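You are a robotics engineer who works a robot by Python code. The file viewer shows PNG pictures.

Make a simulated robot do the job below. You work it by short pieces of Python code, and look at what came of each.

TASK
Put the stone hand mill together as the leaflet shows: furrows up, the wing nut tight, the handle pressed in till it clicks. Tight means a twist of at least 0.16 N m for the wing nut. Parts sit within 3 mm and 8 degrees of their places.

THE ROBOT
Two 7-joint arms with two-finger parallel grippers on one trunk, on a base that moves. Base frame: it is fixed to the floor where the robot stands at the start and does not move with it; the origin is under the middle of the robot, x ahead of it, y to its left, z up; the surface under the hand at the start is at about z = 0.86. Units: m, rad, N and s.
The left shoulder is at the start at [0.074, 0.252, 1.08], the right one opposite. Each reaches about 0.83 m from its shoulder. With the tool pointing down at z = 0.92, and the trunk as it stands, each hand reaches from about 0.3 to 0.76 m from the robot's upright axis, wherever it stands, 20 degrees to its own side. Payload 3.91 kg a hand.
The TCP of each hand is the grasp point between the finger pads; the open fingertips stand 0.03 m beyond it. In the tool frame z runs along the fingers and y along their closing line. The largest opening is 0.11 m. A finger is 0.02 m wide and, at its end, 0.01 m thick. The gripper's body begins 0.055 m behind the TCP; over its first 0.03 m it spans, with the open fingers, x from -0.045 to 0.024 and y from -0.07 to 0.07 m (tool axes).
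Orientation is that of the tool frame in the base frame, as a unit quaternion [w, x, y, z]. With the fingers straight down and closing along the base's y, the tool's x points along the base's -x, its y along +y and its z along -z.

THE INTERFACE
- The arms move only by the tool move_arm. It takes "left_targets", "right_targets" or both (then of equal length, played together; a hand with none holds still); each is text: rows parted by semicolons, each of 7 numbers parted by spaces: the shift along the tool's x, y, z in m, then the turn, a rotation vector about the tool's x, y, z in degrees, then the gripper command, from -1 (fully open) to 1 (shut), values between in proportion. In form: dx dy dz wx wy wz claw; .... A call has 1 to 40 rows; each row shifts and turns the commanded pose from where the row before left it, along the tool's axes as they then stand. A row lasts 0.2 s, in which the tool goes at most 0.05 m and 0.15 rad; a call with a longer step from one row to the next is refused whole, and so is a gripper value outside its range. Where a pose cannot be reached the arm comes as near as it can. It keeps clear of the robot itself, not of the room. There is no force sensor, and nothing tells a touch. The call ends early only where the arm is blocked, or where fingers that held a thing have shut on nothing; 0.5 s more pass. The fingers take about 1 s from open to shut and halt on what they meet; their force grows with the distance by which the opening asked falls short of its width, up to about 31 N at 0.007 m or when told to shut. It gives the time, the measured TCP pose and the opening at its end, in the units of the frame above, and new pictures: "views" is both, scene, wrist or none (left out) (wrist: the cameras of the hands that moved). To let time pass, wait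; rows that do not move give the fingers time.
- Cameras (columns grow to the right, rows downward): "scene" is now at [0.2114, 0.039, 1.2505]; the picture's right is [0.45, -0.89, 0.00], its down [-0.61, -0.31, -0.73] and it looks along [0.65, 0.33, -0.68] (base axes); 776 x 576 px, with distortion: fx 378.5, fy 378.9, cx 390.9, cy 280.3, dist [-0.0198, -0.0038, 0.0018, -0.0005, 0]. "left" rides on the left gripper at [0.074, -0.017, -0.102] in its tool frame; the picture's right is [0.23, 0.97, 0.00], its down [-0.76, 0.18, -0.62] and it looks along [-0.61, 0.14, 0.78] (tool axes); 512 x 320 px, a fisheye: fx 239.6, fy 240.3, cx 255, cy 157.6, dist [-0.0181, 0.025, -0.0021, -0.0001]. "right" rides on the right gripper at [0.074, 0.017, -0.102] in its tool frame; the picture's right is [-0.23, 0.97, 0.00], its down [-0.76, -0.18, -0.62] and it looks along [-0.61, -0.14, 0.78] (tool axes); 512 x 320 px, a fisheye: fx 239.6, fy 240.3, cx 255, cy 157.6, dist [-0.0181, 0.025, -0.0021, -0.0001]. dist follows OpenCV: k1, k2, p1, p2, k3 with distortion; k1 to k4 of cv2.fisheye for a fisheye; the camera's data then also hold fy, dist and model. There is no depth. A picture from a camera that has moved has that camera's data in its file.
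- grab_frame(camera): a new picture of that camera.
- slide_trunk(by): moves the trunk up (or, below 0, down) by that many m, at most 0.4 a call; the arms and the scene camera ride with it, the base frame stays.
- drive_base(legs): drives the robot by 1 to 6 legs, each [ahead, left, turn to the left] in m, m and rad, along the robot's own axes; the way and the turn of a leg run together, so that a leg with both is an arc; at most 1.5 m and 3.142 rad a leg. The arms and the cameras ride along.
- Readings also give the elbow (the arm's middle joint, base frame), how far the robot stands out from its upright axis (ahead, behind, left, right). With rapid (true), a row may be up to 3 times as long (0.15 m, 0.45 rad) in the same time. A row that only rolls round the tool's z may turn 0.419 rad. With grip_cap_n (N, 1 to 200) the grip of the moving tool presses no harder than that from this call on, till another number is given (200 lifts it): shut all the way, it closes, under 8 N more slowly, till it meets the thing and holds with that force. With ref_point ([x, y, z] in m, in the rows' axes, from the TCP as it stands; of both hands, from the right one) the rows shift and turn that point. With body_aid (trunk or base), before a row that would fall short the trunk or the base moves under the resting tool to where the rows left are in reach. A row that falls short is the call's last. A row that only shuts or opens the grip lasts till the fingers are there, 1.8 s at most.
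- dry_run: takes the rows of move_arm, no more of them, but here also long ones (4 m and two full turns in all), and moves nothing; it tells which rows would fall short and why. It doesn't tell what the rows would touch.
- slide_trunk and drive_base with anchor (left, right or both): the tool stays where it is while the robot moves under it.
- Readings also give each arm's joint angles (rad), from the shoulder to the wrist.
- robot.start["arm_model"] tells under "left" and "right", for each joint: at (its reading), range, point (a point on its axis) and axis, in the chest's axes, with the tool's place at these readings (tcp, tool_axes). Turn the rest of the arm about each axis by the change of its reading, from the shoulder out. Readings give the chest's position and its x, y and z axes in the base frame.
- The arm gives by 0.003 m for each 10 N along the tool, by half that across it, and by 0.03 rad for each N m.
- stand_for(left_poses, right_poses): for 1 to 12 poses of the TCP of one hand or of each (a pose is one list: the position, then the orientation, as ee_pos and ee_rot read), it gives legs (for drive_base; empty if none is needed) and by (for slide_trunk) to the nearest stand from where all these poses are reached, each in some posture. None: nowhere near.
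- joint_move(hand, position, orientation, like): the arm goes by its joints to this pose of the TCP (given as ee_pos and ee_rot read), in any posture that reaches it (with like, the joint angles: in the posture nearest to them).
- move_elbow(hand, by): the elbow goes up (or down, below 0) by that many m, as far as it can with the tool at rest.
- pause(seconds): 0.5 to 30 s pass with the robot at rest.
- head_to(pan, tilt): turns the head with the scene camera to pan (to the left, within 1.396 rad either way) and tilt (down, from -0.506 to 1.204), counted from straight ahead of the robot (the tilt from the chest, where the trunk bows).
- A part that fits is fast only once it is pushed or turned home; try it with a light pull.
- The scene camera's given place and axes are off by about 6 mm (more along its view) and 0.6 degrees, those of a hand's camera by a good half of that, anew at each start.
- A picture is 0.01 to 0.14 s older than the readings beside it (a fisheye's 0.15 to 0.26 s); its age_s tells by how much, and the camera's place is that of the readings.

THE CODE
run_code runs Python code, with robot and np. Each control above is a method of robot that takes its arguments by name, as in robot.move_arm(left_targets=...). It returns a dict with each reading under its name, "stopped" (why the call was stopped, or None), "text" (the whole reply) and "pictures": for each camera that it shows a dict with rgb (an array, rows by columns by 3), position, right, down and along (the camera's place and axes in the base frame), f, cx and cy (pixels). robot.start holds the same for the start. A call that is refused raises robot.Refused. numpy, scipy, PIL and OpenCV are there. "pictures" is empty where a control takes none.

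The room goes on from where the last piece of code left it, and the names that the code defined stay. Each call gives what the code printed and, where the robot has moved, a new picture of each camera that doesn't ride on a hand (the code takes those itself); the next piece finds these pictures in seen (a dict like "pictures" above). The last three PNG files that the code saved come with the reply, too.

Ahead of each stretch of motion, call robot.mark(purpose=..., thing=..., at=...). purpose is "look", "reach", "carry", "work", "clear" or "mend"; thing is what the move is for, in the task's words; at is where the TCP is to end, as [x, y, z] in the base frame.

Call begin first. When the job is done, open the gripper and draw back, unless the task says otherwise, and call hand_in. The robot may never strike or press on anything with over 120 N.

Request:
begin()

```text
The code runs in /workdir/runs/start0.
time: 0.0
left_ee_pos: [0.2796, 0.33, 1.2211]
left_ee_rot: [0.0, 0.001, 1.0, 0.0]
left_gripper_width: 0.1098
left_joint angles: [0.635, 2.138, 0.752, 2.002, -0.63, 1.939, -2.316]
left_elbow: [0.0758, 0.5212, 1.277]
right_ee_pos: [0.4319, 0.0136, 1.1913]
right_ee_rot: [0.0, 0.0, 1.0, 0.0]
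right_gripper_width: 0.11
right_joint angles: [2.581, 0.087, -1.23, 1.349, -1.157, 2.011, -1.705]
right_elbow: [0.3686, -0.2538, 1.2391]
trunk travel left (down, up): [-0.344, 0.17]
robot x, y, heading: [0.003, 0.0024, 0.005]
stands out: [0.48, 0.308, 0.602, 0.325]
chest position: [0.0581, -0.0003, 1.0899]
chest axes: [[0.856, 0.0, -0.517], [0.0, 1.0, 0.0], [0.517, 0.0, 0.856]]
head pan, tilt: [0.466, 0.754]
at 0 s; pictures: scene
```

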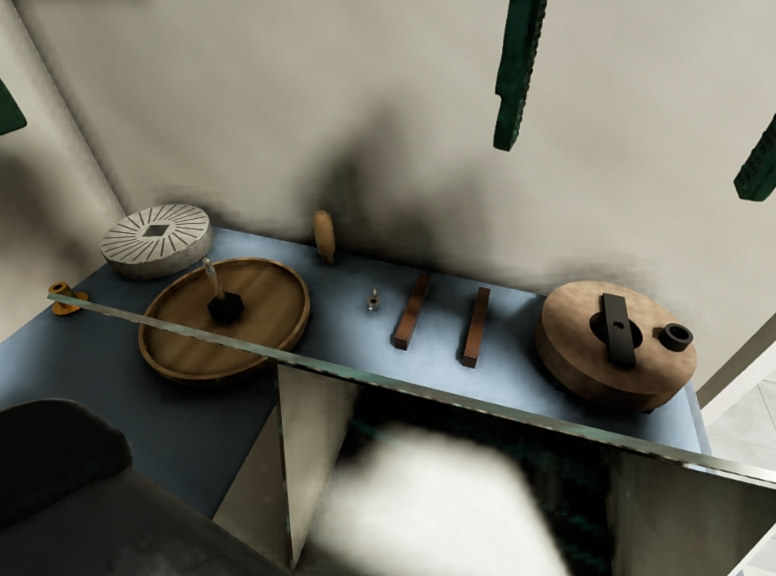

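```python
from PIL import Image
import cv2
print(robot.start.keys())
print(robot.start['text'])
print(robot.start['arm_model'])
P={}
for c in ['scene','left','right']:
    r=robot.grab_frame(camera=c)
    p=r['pictures'][c]
    P[c]=p
    print(c,{k:v for k,v in p.items() if k!='rgb'})
    im=Image.fromarray(p['rgb']); im=im.resize((im.width*2,im.height*2),Image.LANCZOS); im.save(f'{c}.png')
```

```text
dict_keys(['stopped', 'text', 'time', 'left_ee_pos', 'left_ee_rot', 'left_gripper_width', 'left_joint angles', 'left_elbow', 'right_ee_pos', 'right_ee_rot', 'right_gripper_width', 'right_joint angles', 'right_elbow', 'trunk travel left (down, up)', 'robot x, y, heading', 'stands out', 'chest position', 'chest axes', 'head pan, tilt', 'pictures', 'arm_model'])
time: 0.0
left_ee_pos: [0.2796, 0.33, 1.2211]
left_ee_rot: [0.0, 0.001, 1.0, 0.0]
left_gripper_width: 0.1098
left_joint angles: [0.635, 2.138, 0.752, 2.002, -0.63, 1.939, -2.316]
left_elbow: [0.0758, 0.5212, 1.277]
right_ee_pos: [0.4319, 0.0136, 1.1913]
right_ee_rot: [0.0, 0.0, 1.0, 0.0]
right_gripper_width: 0.11
right_joint angles: [2.581, 0.087, -1.23, 1.349, -1.157, 2.011, -1.705]
right_elbow: [0.3686, -0.2538, 1.2391]
trunk travel left (down, up): [-0.344, 0.17]
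robot x, y, heading: [0.003, 0.0024, 0.005]
stands out: [0.48, 0.308, 0.602, 0.325]
chest position: [0.0581, -0.0003, 1.0899]
chest axes: [[0.856, 0.0, -0.517], [0.0, 1.0, 0.0], [0.517, 0.0, 0.856]]
head pan, tilt: [0.466, 0.754]
{'left': {'at': [0.636, 2.13716, 0.75224, 2.00154, -0.63094, 1.93889, -2.3164], 'range': [[-1.15192, 2.96706], [-0.40143, 2.56563], [-2.56563, 2.56563], [0.03491, 2.51327], [-2.86234, 2.86234], [-2.00713, 2.00713], [-3.00197, 3.00197]], 'point': [[0.02, 0.182, 0.0], [0.02, 0.252, 0.0], [-0.0118, 0.3362, 0.0431], [-0.0787, 0.5218, 0.1706], [-0.0494, 0.4729, 0.2561], [0.0249, 0.3296, 0.3888], [0.0533, 0.3297, 0.3417]], 'axis': [[0.0, -1.0, 0.0], [0.8045, 0.0, 0.594], [0.3188, -0.8438, -0.4317], [0.9156, 0.3918, -0.0898], [-0.3557, 0.6855, -0.6353], [0.6289, 0.6784, 0.3799], [-0.5171, 0.0, 0.8559]], 'slides': [False, False, False, False, False, False, False], 'tcp': [0.1231, 0.3297, 0.2261], 'tool_axes': [[-0.8559, 0.0001, -0.5171], [0.0, 1.0, 0.0], [0.5171, 0.0, -0.8559]]}, 'right': {'at': [2.58204, 0.08727, -1.23116, 1.34827, -1.15715, 2.00992, -1.70554], 'range': [[-1.15192, 2.96706], [-0.40143, 2.56563], [-2.56563, 2.56563], [0.03491, 2.51327], [-2.86234, 2.86234], [-2.00713, 2.00713], [-3.00197, 3.00197]], 'point': [[0.02, -0.182, 0.0], [0.02, -0.252, 0.0], [0.0728, -0.2607, 0.0843], [0.1888, -0.2528, 0.2884], [0.1944, -0.1734, 0.3534], [0.1701, 0.0139, 0.4425], [0.1986, 0.0139, 0.3955]], 'axis': [[0.0, -1.0, 0.0], [0.8475, 0.0, -0.5308], [0.5287, -0.0871, 0.8443], [-0.8145, -0.3319, 0.4758], [-0.1162, 0.8969, 0.4267], [-0.8478, 0.1342, -0.513], [0.5177, 0.0001, -0.8556]], 'slides': [False, False, False, False, False, False, False], 'tcp': [0.2685, 0.014, 0.28], 'tool_axes': [[-0.8556, -0.0002, -0.5177], [-0.0002, 1.0, 0.0], [0.5177, 0.0001, -0.8556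]]}}
scene {'position': array([0.2114, 0.039 , 1.2505]), 'right': array([ 0.4487, -0.8937,  0.    ]), 'down': array([-0.6112, -0.3069, -0.7295]), 'along': array([ 0.6519,  0.3274, -0.684 ]), 'f': 378.5, 'cx': 390.9, 'cy': 280.3, 'fy': 378.9, 'dist': array([-0.0198, -0.0038,  0.0018, -0.0005,  0.    ]), 'model': 'radial', 'age_s': 0.019}
left {'position': array([0.2045, 0.313 , 1.3225]), 'right': array([-2.287e-01,  9.735e-01,  7.000e-04]), 'down': array([0.7615, 0.1785, 0.6231]), 'along': array([ 0.6066,  0.1431, -0.7821]), 'f': 239.6, 'cx': 255.0, 'cy': 157.6, 'fy': 240.3, 'dist': array([-0.0181,  0.025 , -0.0021, -0.0001]), 'model': 'fisheye', 'age_s': 0.194}
right {'position': array([0.357 , 0.03  , 1.2918]), 'right': array([0.2277, 0.9737, 0.0015]), 'down': array([ 0.7613, -0.179 ,  0.6233]), 'along': array([ 0.6071, -0.1408, -0.782 ]), 'f': 239.6, 'cx': 255.0, 'cy': 157.6, 'fy': 240.3, 'dist': array([-0.0181,  0.025 , -0.0021, -0.0001]), 'model': 'fisheye', 'age_s': 0.188}
at 0 s; pictures: scene.png, left.png, right.png
```

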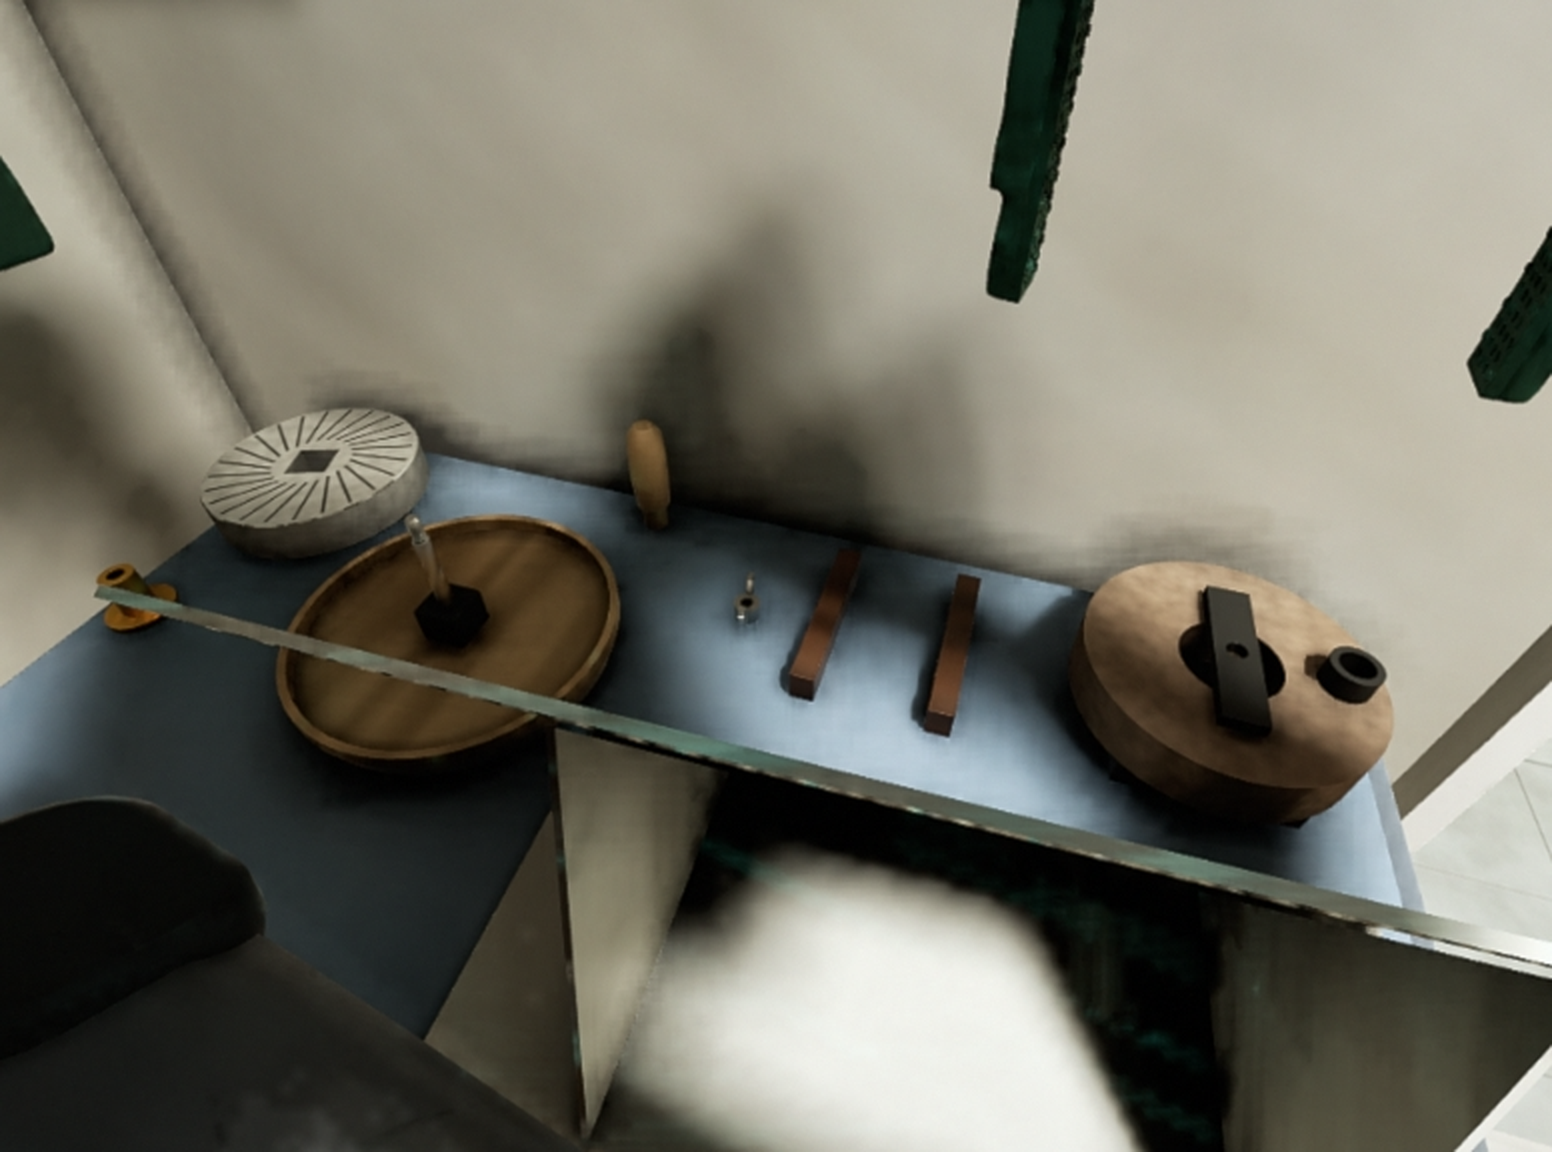

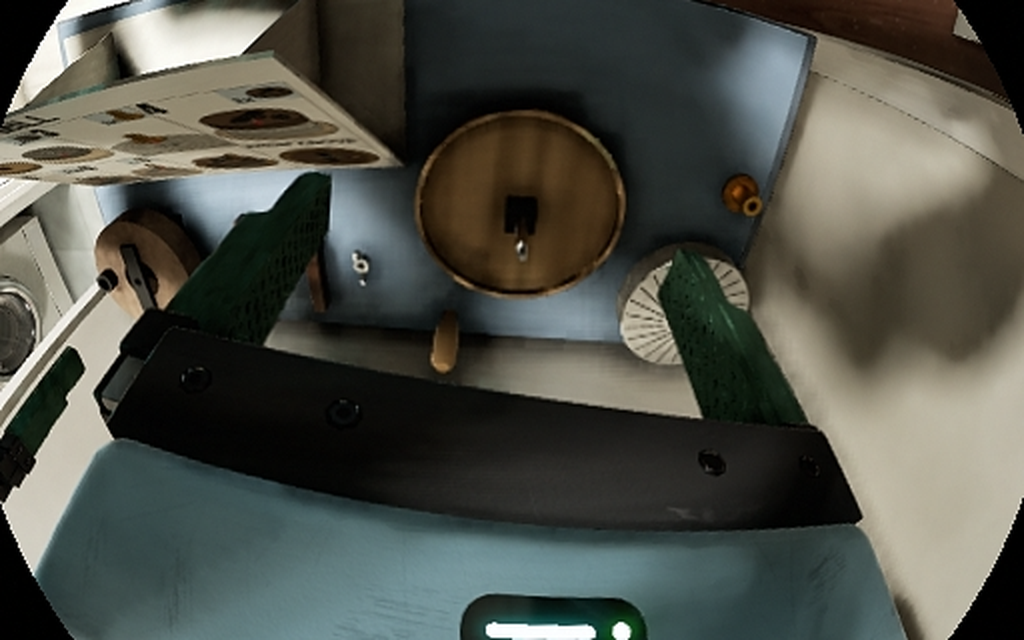

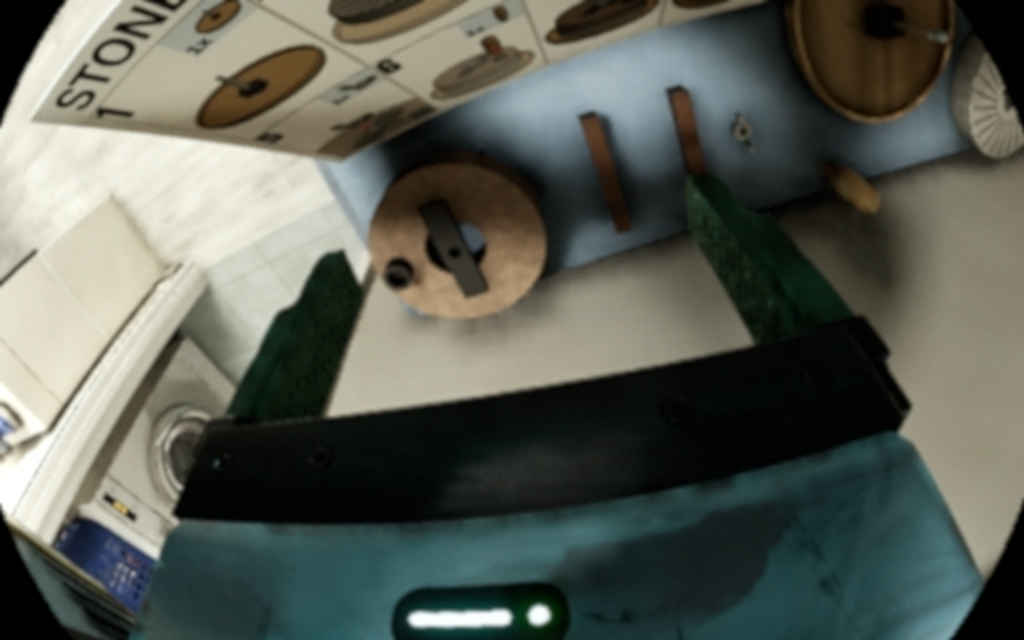

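```python
from scipy.spatial.transform import Rotation as Rot
np.set_printoptions(precision=4,suppress=True,linewidth=160)
def K(p): return np.array([[p['f'],0,p['cx']],[0,p['fy'],p['cy']],[0,0,1.]])
def Rc(p): return np.stack([p['right'],p['down'],p['along']],1)
def ray(p,uv):
    uv=np.array(uv,float).reshape(-1,1,2)
    if p['model']=='fisheye':
        x=(uv[:,0,0]-p['cx'])/p['f']; y=(uv[:,0,1]-p['cy'])/p['fy']
        td=np.hypot(x,y); th=td.copy(); k=p['dist']
        for _ in range(20):
            f=th*(1+k[0]*th**2+k[1]*th**4+k[2]*th**6+k[3]*th**8)-td
            df=1+3*k[0]*th**2+5*k[1]*th**4+7*k[2]*th**6+9*k[3]*th**8
            th-=f/df
        s=np.sin(th)/np.maximum(td,1e-9)
        d=np.stack([x*s,y*s,np.cos(th)],1)
    else:
        n=cv2.undistortPoints(uv,K(p),np.array(p['dist'])).reshape(-1,2)
        d=np.c_[n,np.ones(len(n))]; d/=np.linalg.norm(d,axis=1)[:,None]
    d=d@Rc(p).T
    return d[0] if len(d)==1 else d
def proj(p,X):
    X=np.array(X,float); sh=X.shape[:-1]
    c=(X.reshape(-1,3)-p['position'])@Rc(p); k=p['dist']
    if p['model']=='fisheye':
        r=np.hypot(c[:,0],c[:,1]); th=np.arctan2(r,c[:,2])
        td=th*(1+k[0]*th**2+k[1]*th**4+k[2]*th**6+k[3]*th**8)
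        x=c[:,0]/np.maximum(r,1e-12)*td; y=c[:,1]/np.maximum(r,1e-12)*td
    else:
        a=c[:,0]/c[:,2]; b=c[:,1]/c[:,2]; r2=a*a+b*b
        g=1+k[0]*r2+k[1]*r2**2+k[4]*r2**3
        x=a*g+2*k[2]*a*b+k[3]*(r2+2*a*a); y=b*g+k[2]*(r2+2*b*b)+2*k[3]*a*b
        bad=(c[:,2]<=0)|(r2>3); x[bad]=-99; y[bad]=-99
    return np.stack([x*p['f']+p['cx'],y*p['fy']+p['cy']],1).reshape(sh+(2,))
def onz(p,uv,z):
    d=np.atleast_2d(ray(p,uv)); t=(z-p['position'][2])/d[:,2]
    X=p['position']+d*t[:,None]
    return X[0] if len(X)==1 else X
def tri(*obs):
    A=np.zeros((3,3));b=np.zeros(3);L=[]
    for p,uv in obs:
        d=ray(p,uv);M=np.eye(3)-np.outer(d,d);A+=M;b+=M@p['position'];L.append((M,p['position']))
    X=np.linalg.solve(A,b)
    return X,[round(float(np.linalg.norm(M@(X-o))),4) for M,o in L]
def crop(p,u0,v0,u1,v1,s,name,grid=10,gamma=1.0,pts=None):
    from PIL import ImageDraw
    a=p['rgb'] if isinstance(p,dict) else p
    a=(255*(a/255.)**gamma).astype(np.uint8)
    im=Image.fromarray(a).crop((u0,v0,u1,v1)).resize(((u1-u0)*s,(v1-v0)*s),Image.BICUBIC)
    d=ImageDraw.Draw(im)
    if grid:
        for u in range((u0//grid+1)*grid,u1,grid):
            x=(u-u0+.5)*s; d.line([(x,0),(x,8)],fill=(255,255,0)); d.text((x-8,9),str(u),fill=(255,255,0))
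            for v in range((v0//grid+1)*grid,v1,grid):
                y=(v-v0+.5)*s; d.rectangle([x-.5,y-.5,x+.5,y+.5],fill=(255,255,0))
        for v in range((v0//grid+1)*grid,v1,grid):
            y=(v-v0+.5)*s; d.line([(0,y),(8,y)],fill=(255,255,0)); d.text((10,y-5),str(v),fill=(255,255,0))
    if pts is not None:
        for u,v in np.array(pts).reshape(-1,2):
            x=(u-u0+.5)*s;y=(v-v0+.5)*s; d.ellipse([x-1.2,y-1.2,x+1.2,y+1.2],fill=(255,0,0))
    if name: im.save(name)
    return im
S0,L0,R0=P['scene'],P['left'],P['right']
h=lambda u,v:(u/2-.25,v/2-.25)
print('spindle top',tri((S0,h(411,518)),(L0,h(522,257)),(R0,h(946,38))))
print('nut',tri((S0,h(746,603)),(L0,h(361,267)),(R0,h(742,131))))
print('handle top',tri((S0,h(643,425)),(L0,h(442,366)),(R0,h(873,205))))
print('bush top',tri((S0,h(116,573)),(L0,h(752,205))))
print('rynd hole',tri((S0,h(1237,651)),(R0,h(454,253))))
print('socket',tri((S0,h(1357,665)),(R0,h(397,274)),(L0,h(105,280))))
print('leaf corner?',tri((S0,h(97,592)),(L0,h(272,53))),tri((S0,h(97,592)),(L0,h(402,164))))
crop(L0,0,0,230,120,6,'a.png',grid=20)
crop(R0,0,0,400,100,4,'b.png',grid=20)
```

```text
spindle top (array([0.4059, 0.37  , 0.9816]), [0.0018, 0.0005, 0.0015])
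nut (array([0.5094, 0.2149, 0.889 ]), [0.0005, 0.0018, 0.0018])
handle top (array([0.5641, 0.3232, 0.9632]), [0.0003, 0.0013, 0.0015])
bush top (array([0.3313, 0.6025, 0.9014]), [0.0013, 0.0013])
rynd hole (array([ 0.5493, -0.062 ,  0.9449]), [0.0016, 0.0016])
socket (array([ 0.5493, -0.1121,  0.9578]), [0.0022, 0.0017, 0.0027])
leaf corner? (array([0.2433, 0.2227, 1.135 ]), [0.0026, 0.0026]) (array([0.2735, 0.2805, 1.1068]), [0.0183, 0.0183])
at 0 s; pictures: a.png, b.png
```

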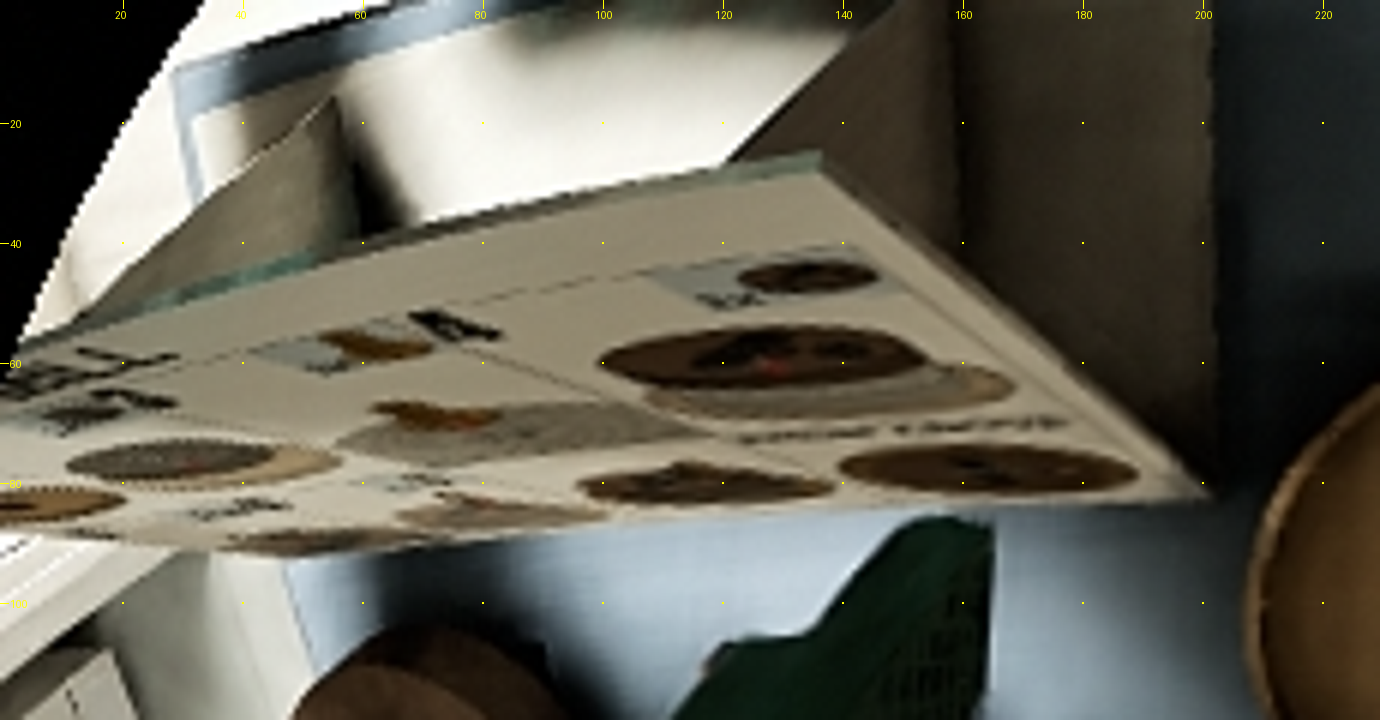

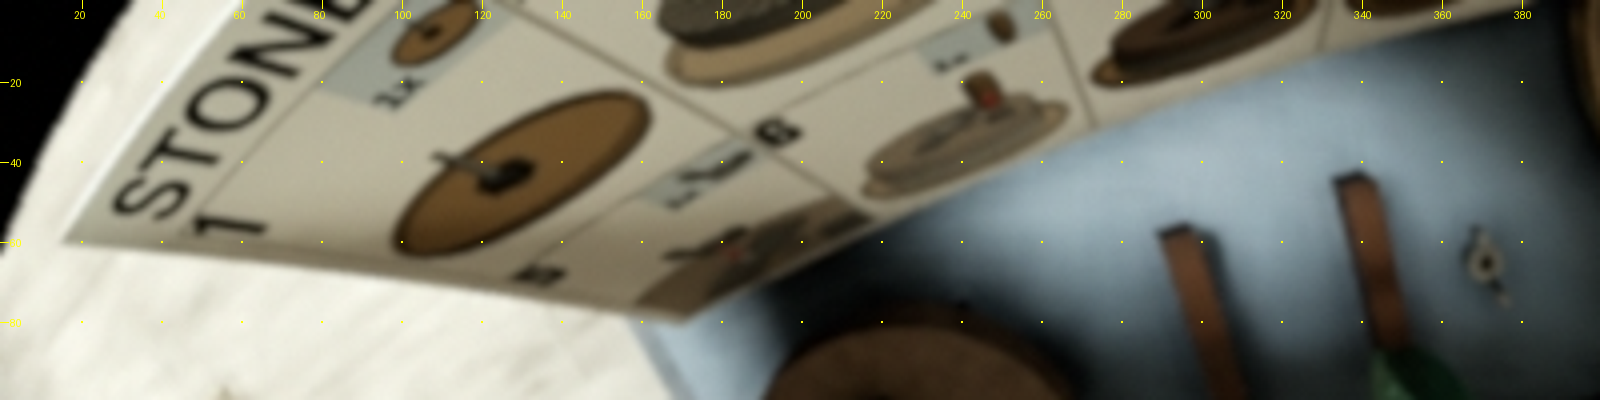

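```python
print('BL',onz(R0,(171,80),0.86),'BR',onz(L0,(201,82),0.86))
print('TL',onz(R0,(16,60),1.135),'TR',onz(L0,(136,27),1.135))
for uv in [(215,228),(545,295),(690,385),(710,452),(0,343),(105,265),(215,518),(277,405)]:
    print(uv,onz(S0,uv,0.86))
for uv in [(408,19),(370,135),(310,171),(150,161),(30,11),(350,0),(201,0)]:
    print('L',uv,onz(L0,uv,0.86))
def warp(p,O,U,V,W,H):
    a,b=np.meshgrid(np.linspace(0,1,W),np.linspace(0,1,H))
    X=O+a[...,None]*U+b[...,None]*V
    uv=proj(p,X).astype(np.float32)
    return cv2.remap(p['rgb'],uv[...,0],uv[...,1],cv2.INTER_CUBIC)
BL=onz(R0,(171,80),0.86);BR=onz(L0,(201,82),0.86);TR=np.array([0.2433,0.2227,1.135])
U=BR-BL;V=BR-TR;O=TR-U
a=warp(L0,O-.05*U-.05*V,U*1.1,V*1.1,1200,800);b=warp(R0,O-.05*U-.05*V,U*1.1,V*1.1,1200,800)
Image.fromarray(a).save('a.png');Image.fromarray(b).save('b.png')
```

```text
BL [ 0.4661 -0.1636  0.86  ] BR [0.3953 0.2439 0.86  ]
TL [ 0.3184 -0.1845  1.135 ] TR [0.2413 0.2233 1.135 ]
(215, 228) [0.565  0.5669 0.86  ]
(545, 295) [0.6565 0.0117 0.86  ]
(690, 385) [ 0.5815 -0.1706  0.86  ]
(710, 452) [ 0.5009 -0.1847  0.86  ]
(0, 343) [0.2471 0.6313 0.86  ]
(105, 265) [0.4113 0.6507 0.86  ]
(215, 518) [0.2299 0.2274 0.86  ]
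(277, 405) [0.3445 0.2484 0.86  ]
L (408, 19) [0.137  0.6212 0.86  ]
L (370, 135) [0.4279 0.6603 0.86  ]
L (310, 171) [0.574  0.5492 0.86  ]
L (150, 161) [0.6387 0.1265 0.86  ]
L (30, 11) [ 0.2552 -0.2198  0.86  ]
L (350, 0) [0.1555 0.4849 0.86  ]
L (201, 0) [0.229  0.2179 0.86  ]
at 0 s; pictures: a.png, b.png
```

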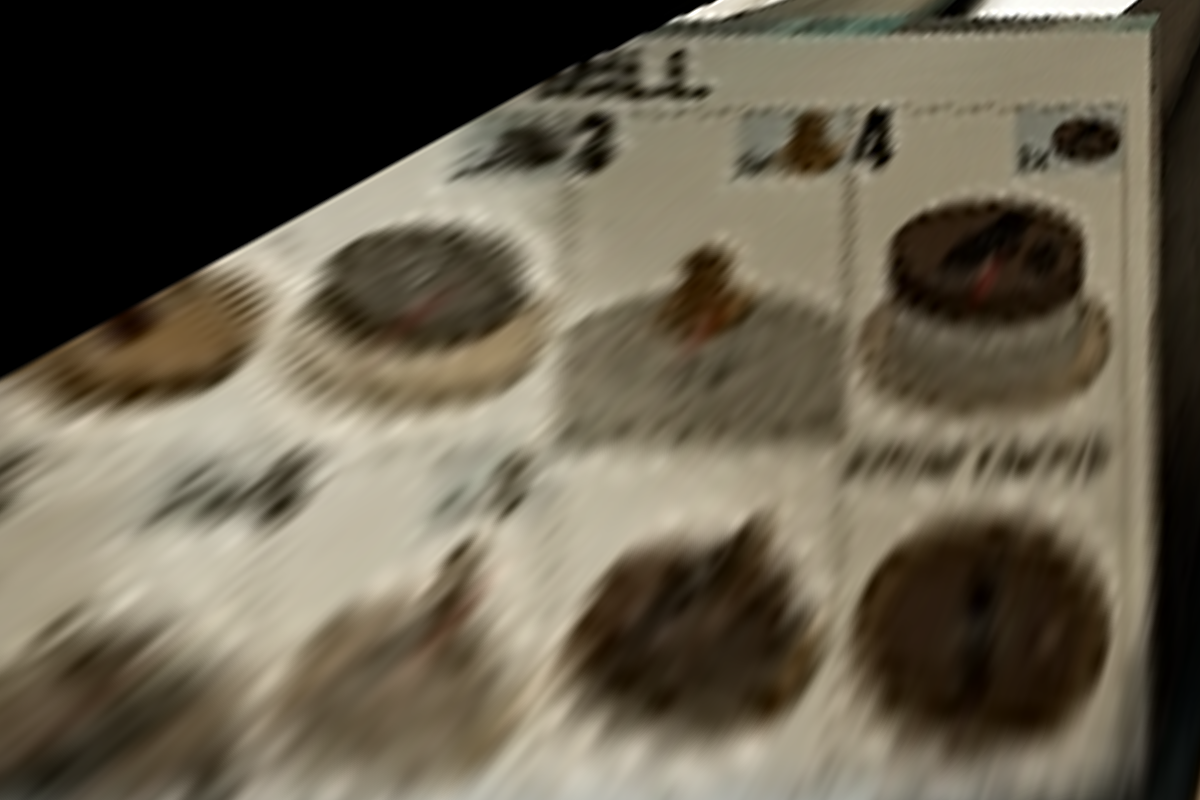

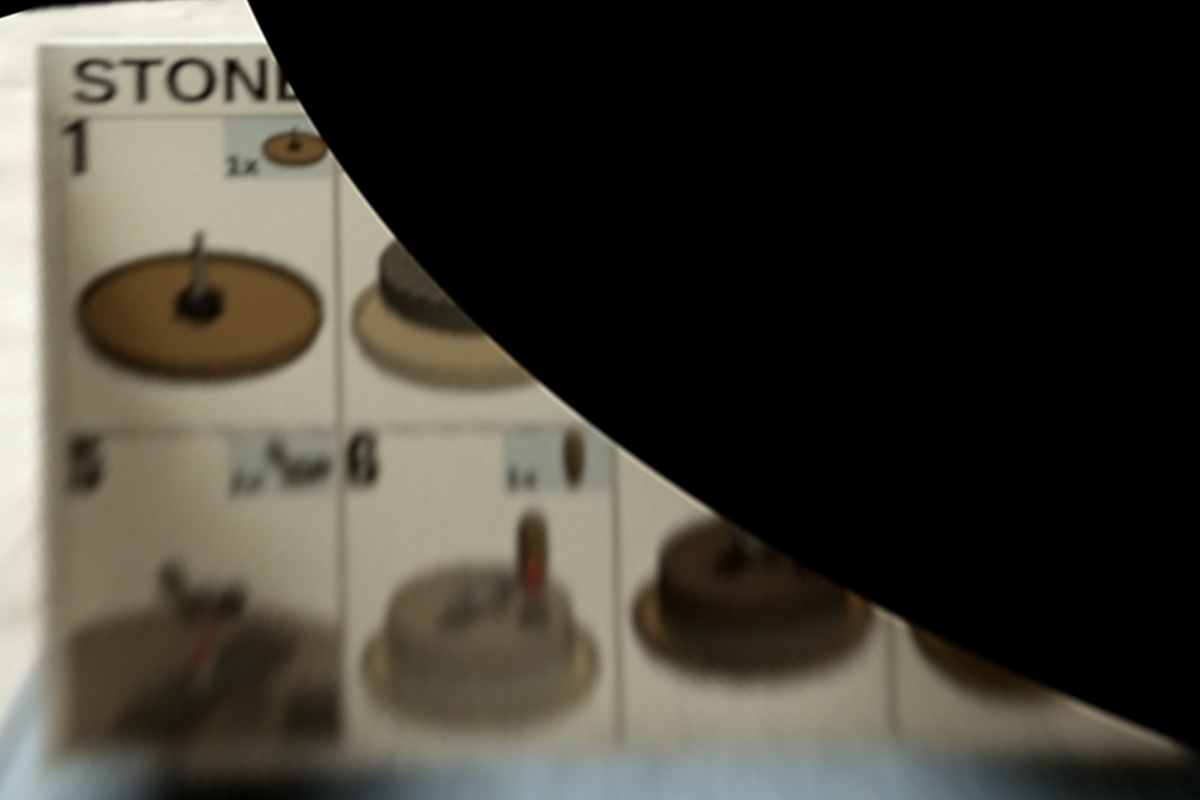

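```python
def grab(c,n=4):
    acc=None
    for i in range(n):
        p=robot.grab_frame(camera=c)['pictures'][c]
        acc=p['rgb'].astype(float) if acc is None else acc+p['rgb']
    p=dict(p);p['rgb']=np.clip(acc/n+.5,0,255).astype(np.uint8);return p
S0,L0,R0=grab('scene'),grab('left'),grab('right')
crop(S0,30,190,250,340,7,'a.png',gamma=0.7)
crop(S0,290,195,510,385,6,'b.png',gamma=0.7)
crop(S0,520,265,720,425,7,'c.png',gamma=0.6)
```

```text
at 0 s; pictures: a.png, b.png, c.png
```

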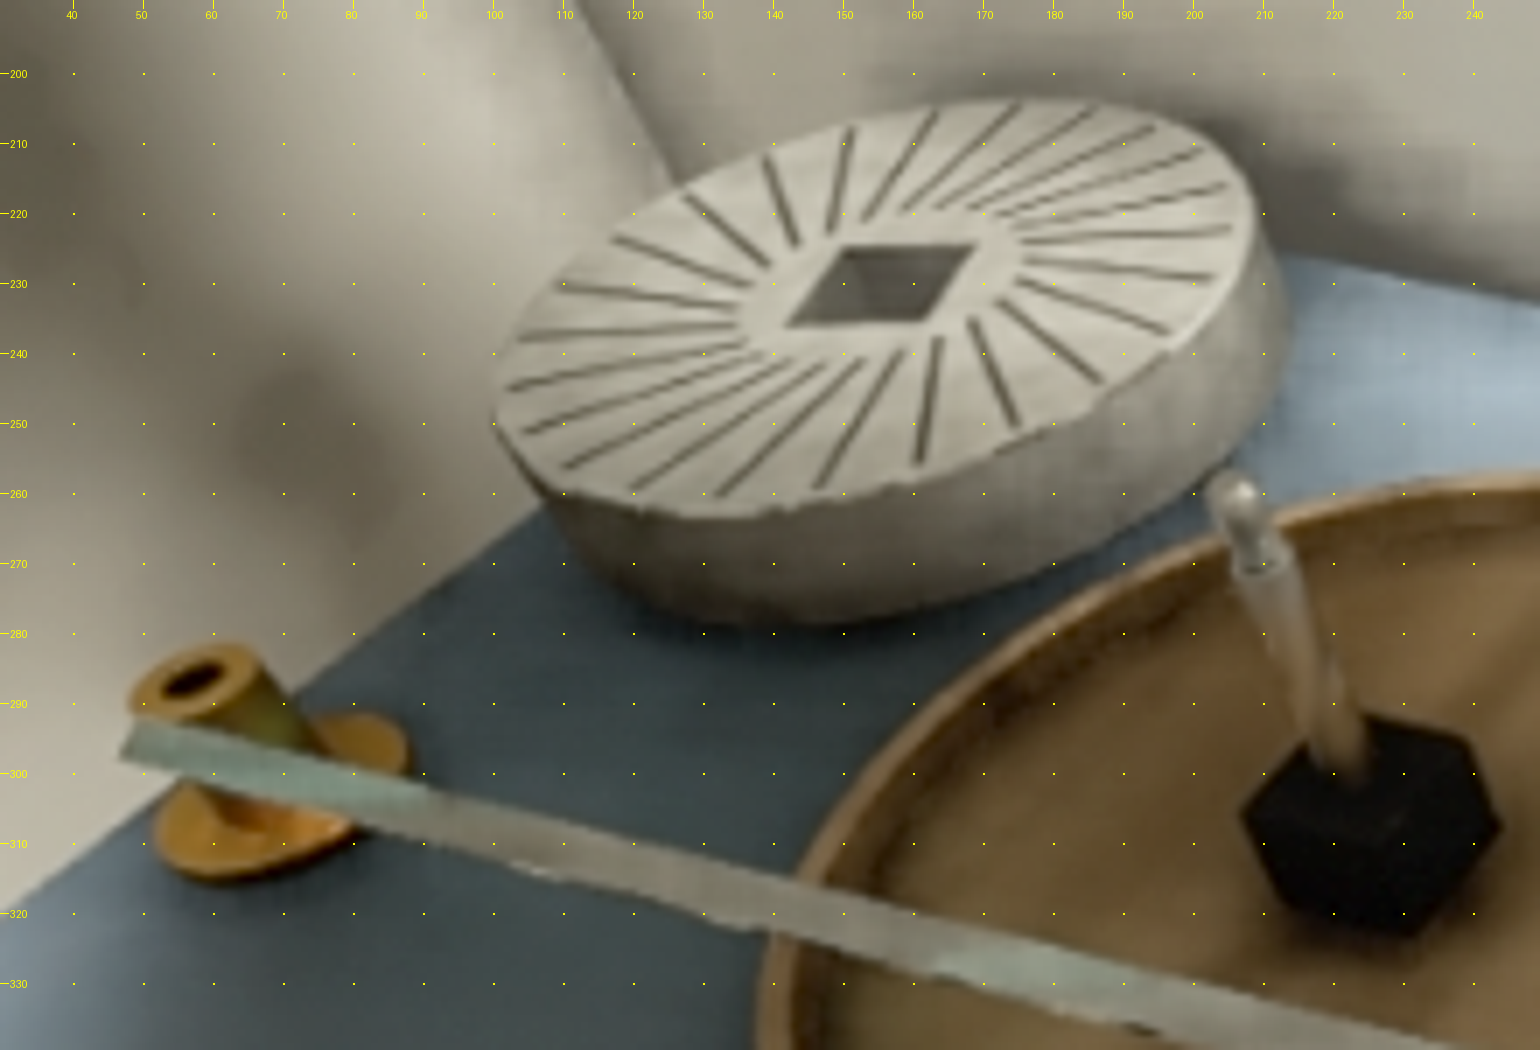

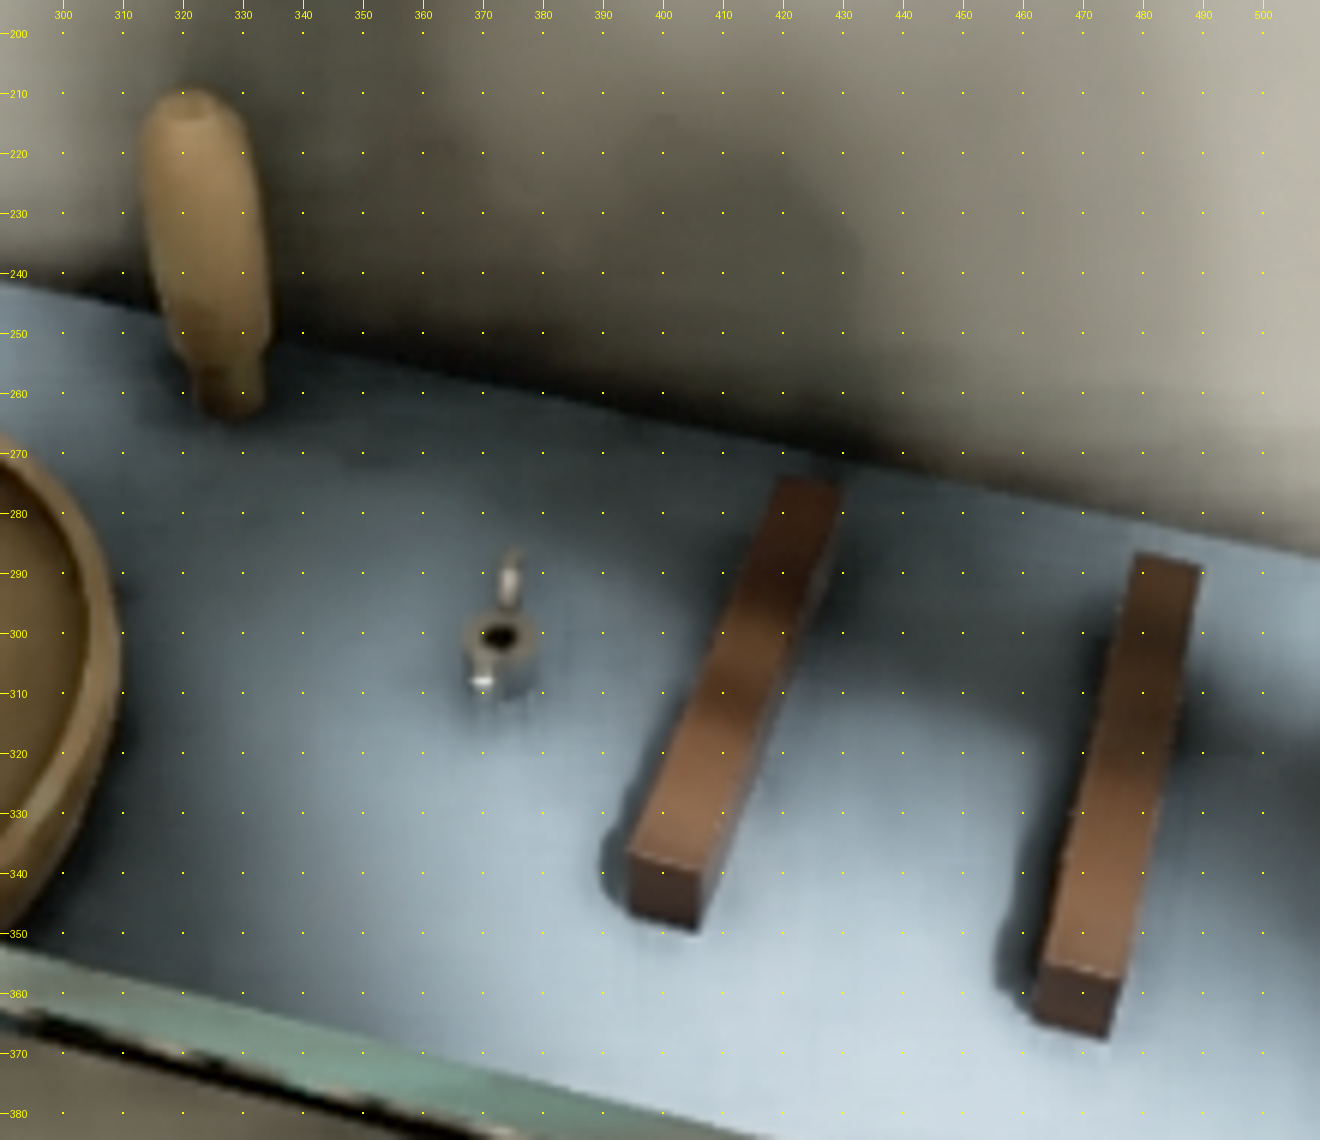

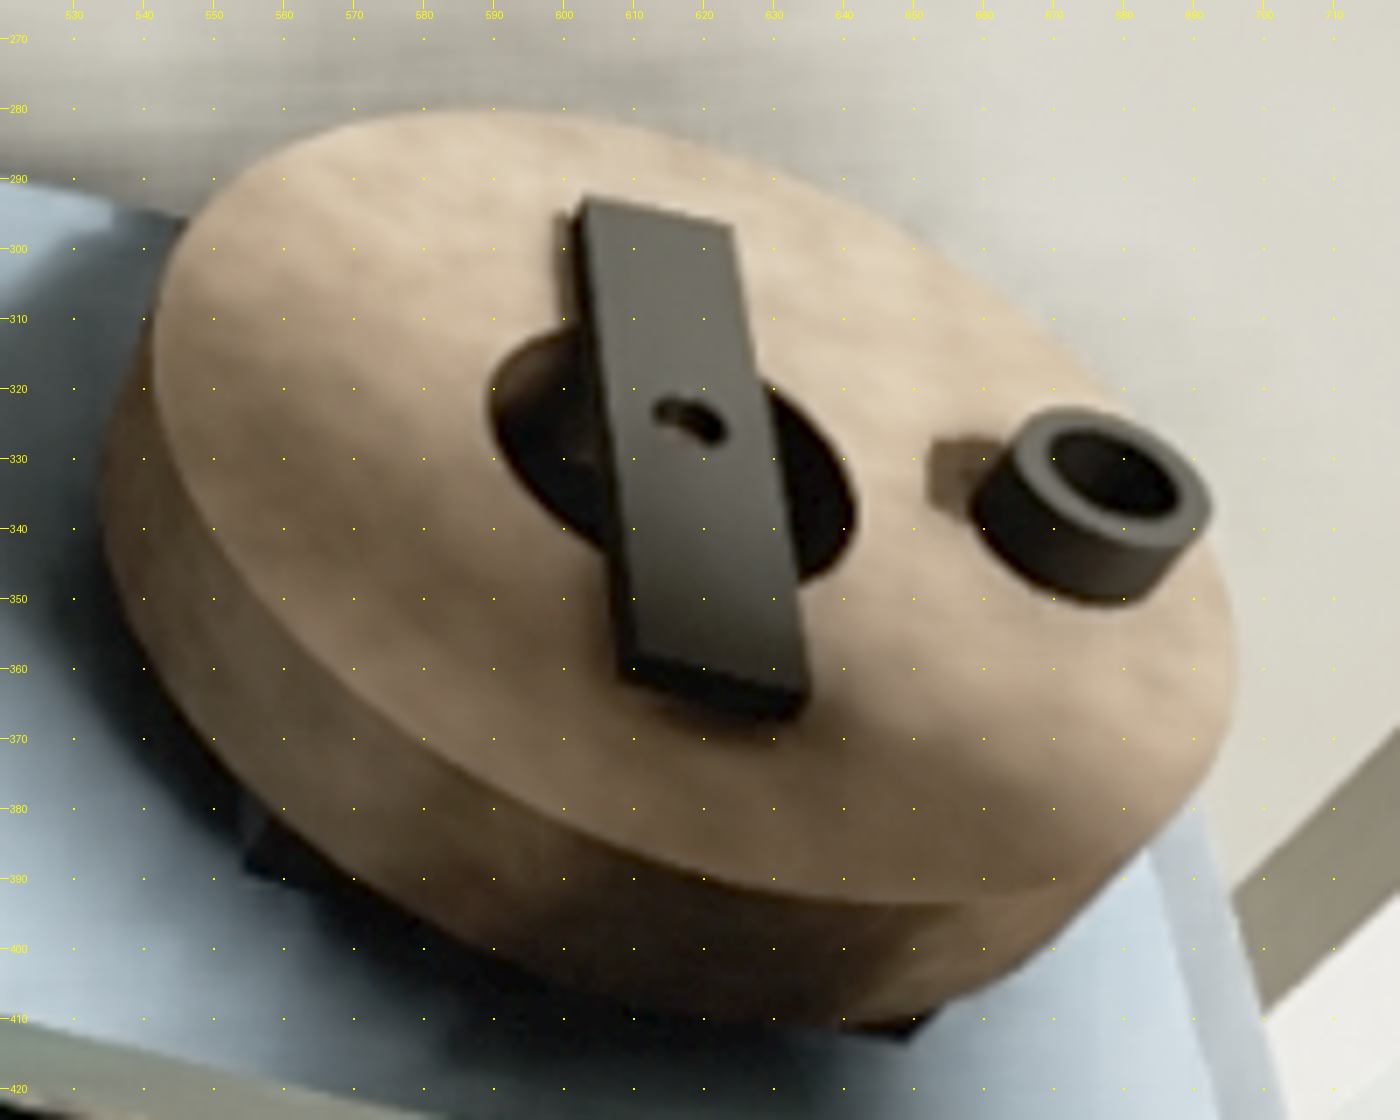

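```python
crop(L0,200,45,400,200,7,'a.png',gamma=0.6)
crop(R0,175,65,385,170,7,'b.png',gamma=0.7)
crop(S0,130,245,320,395,7,'c.png',gamma=0.5)
```

```text
at 0 s; pictures: a.png, b.png, c.png
```

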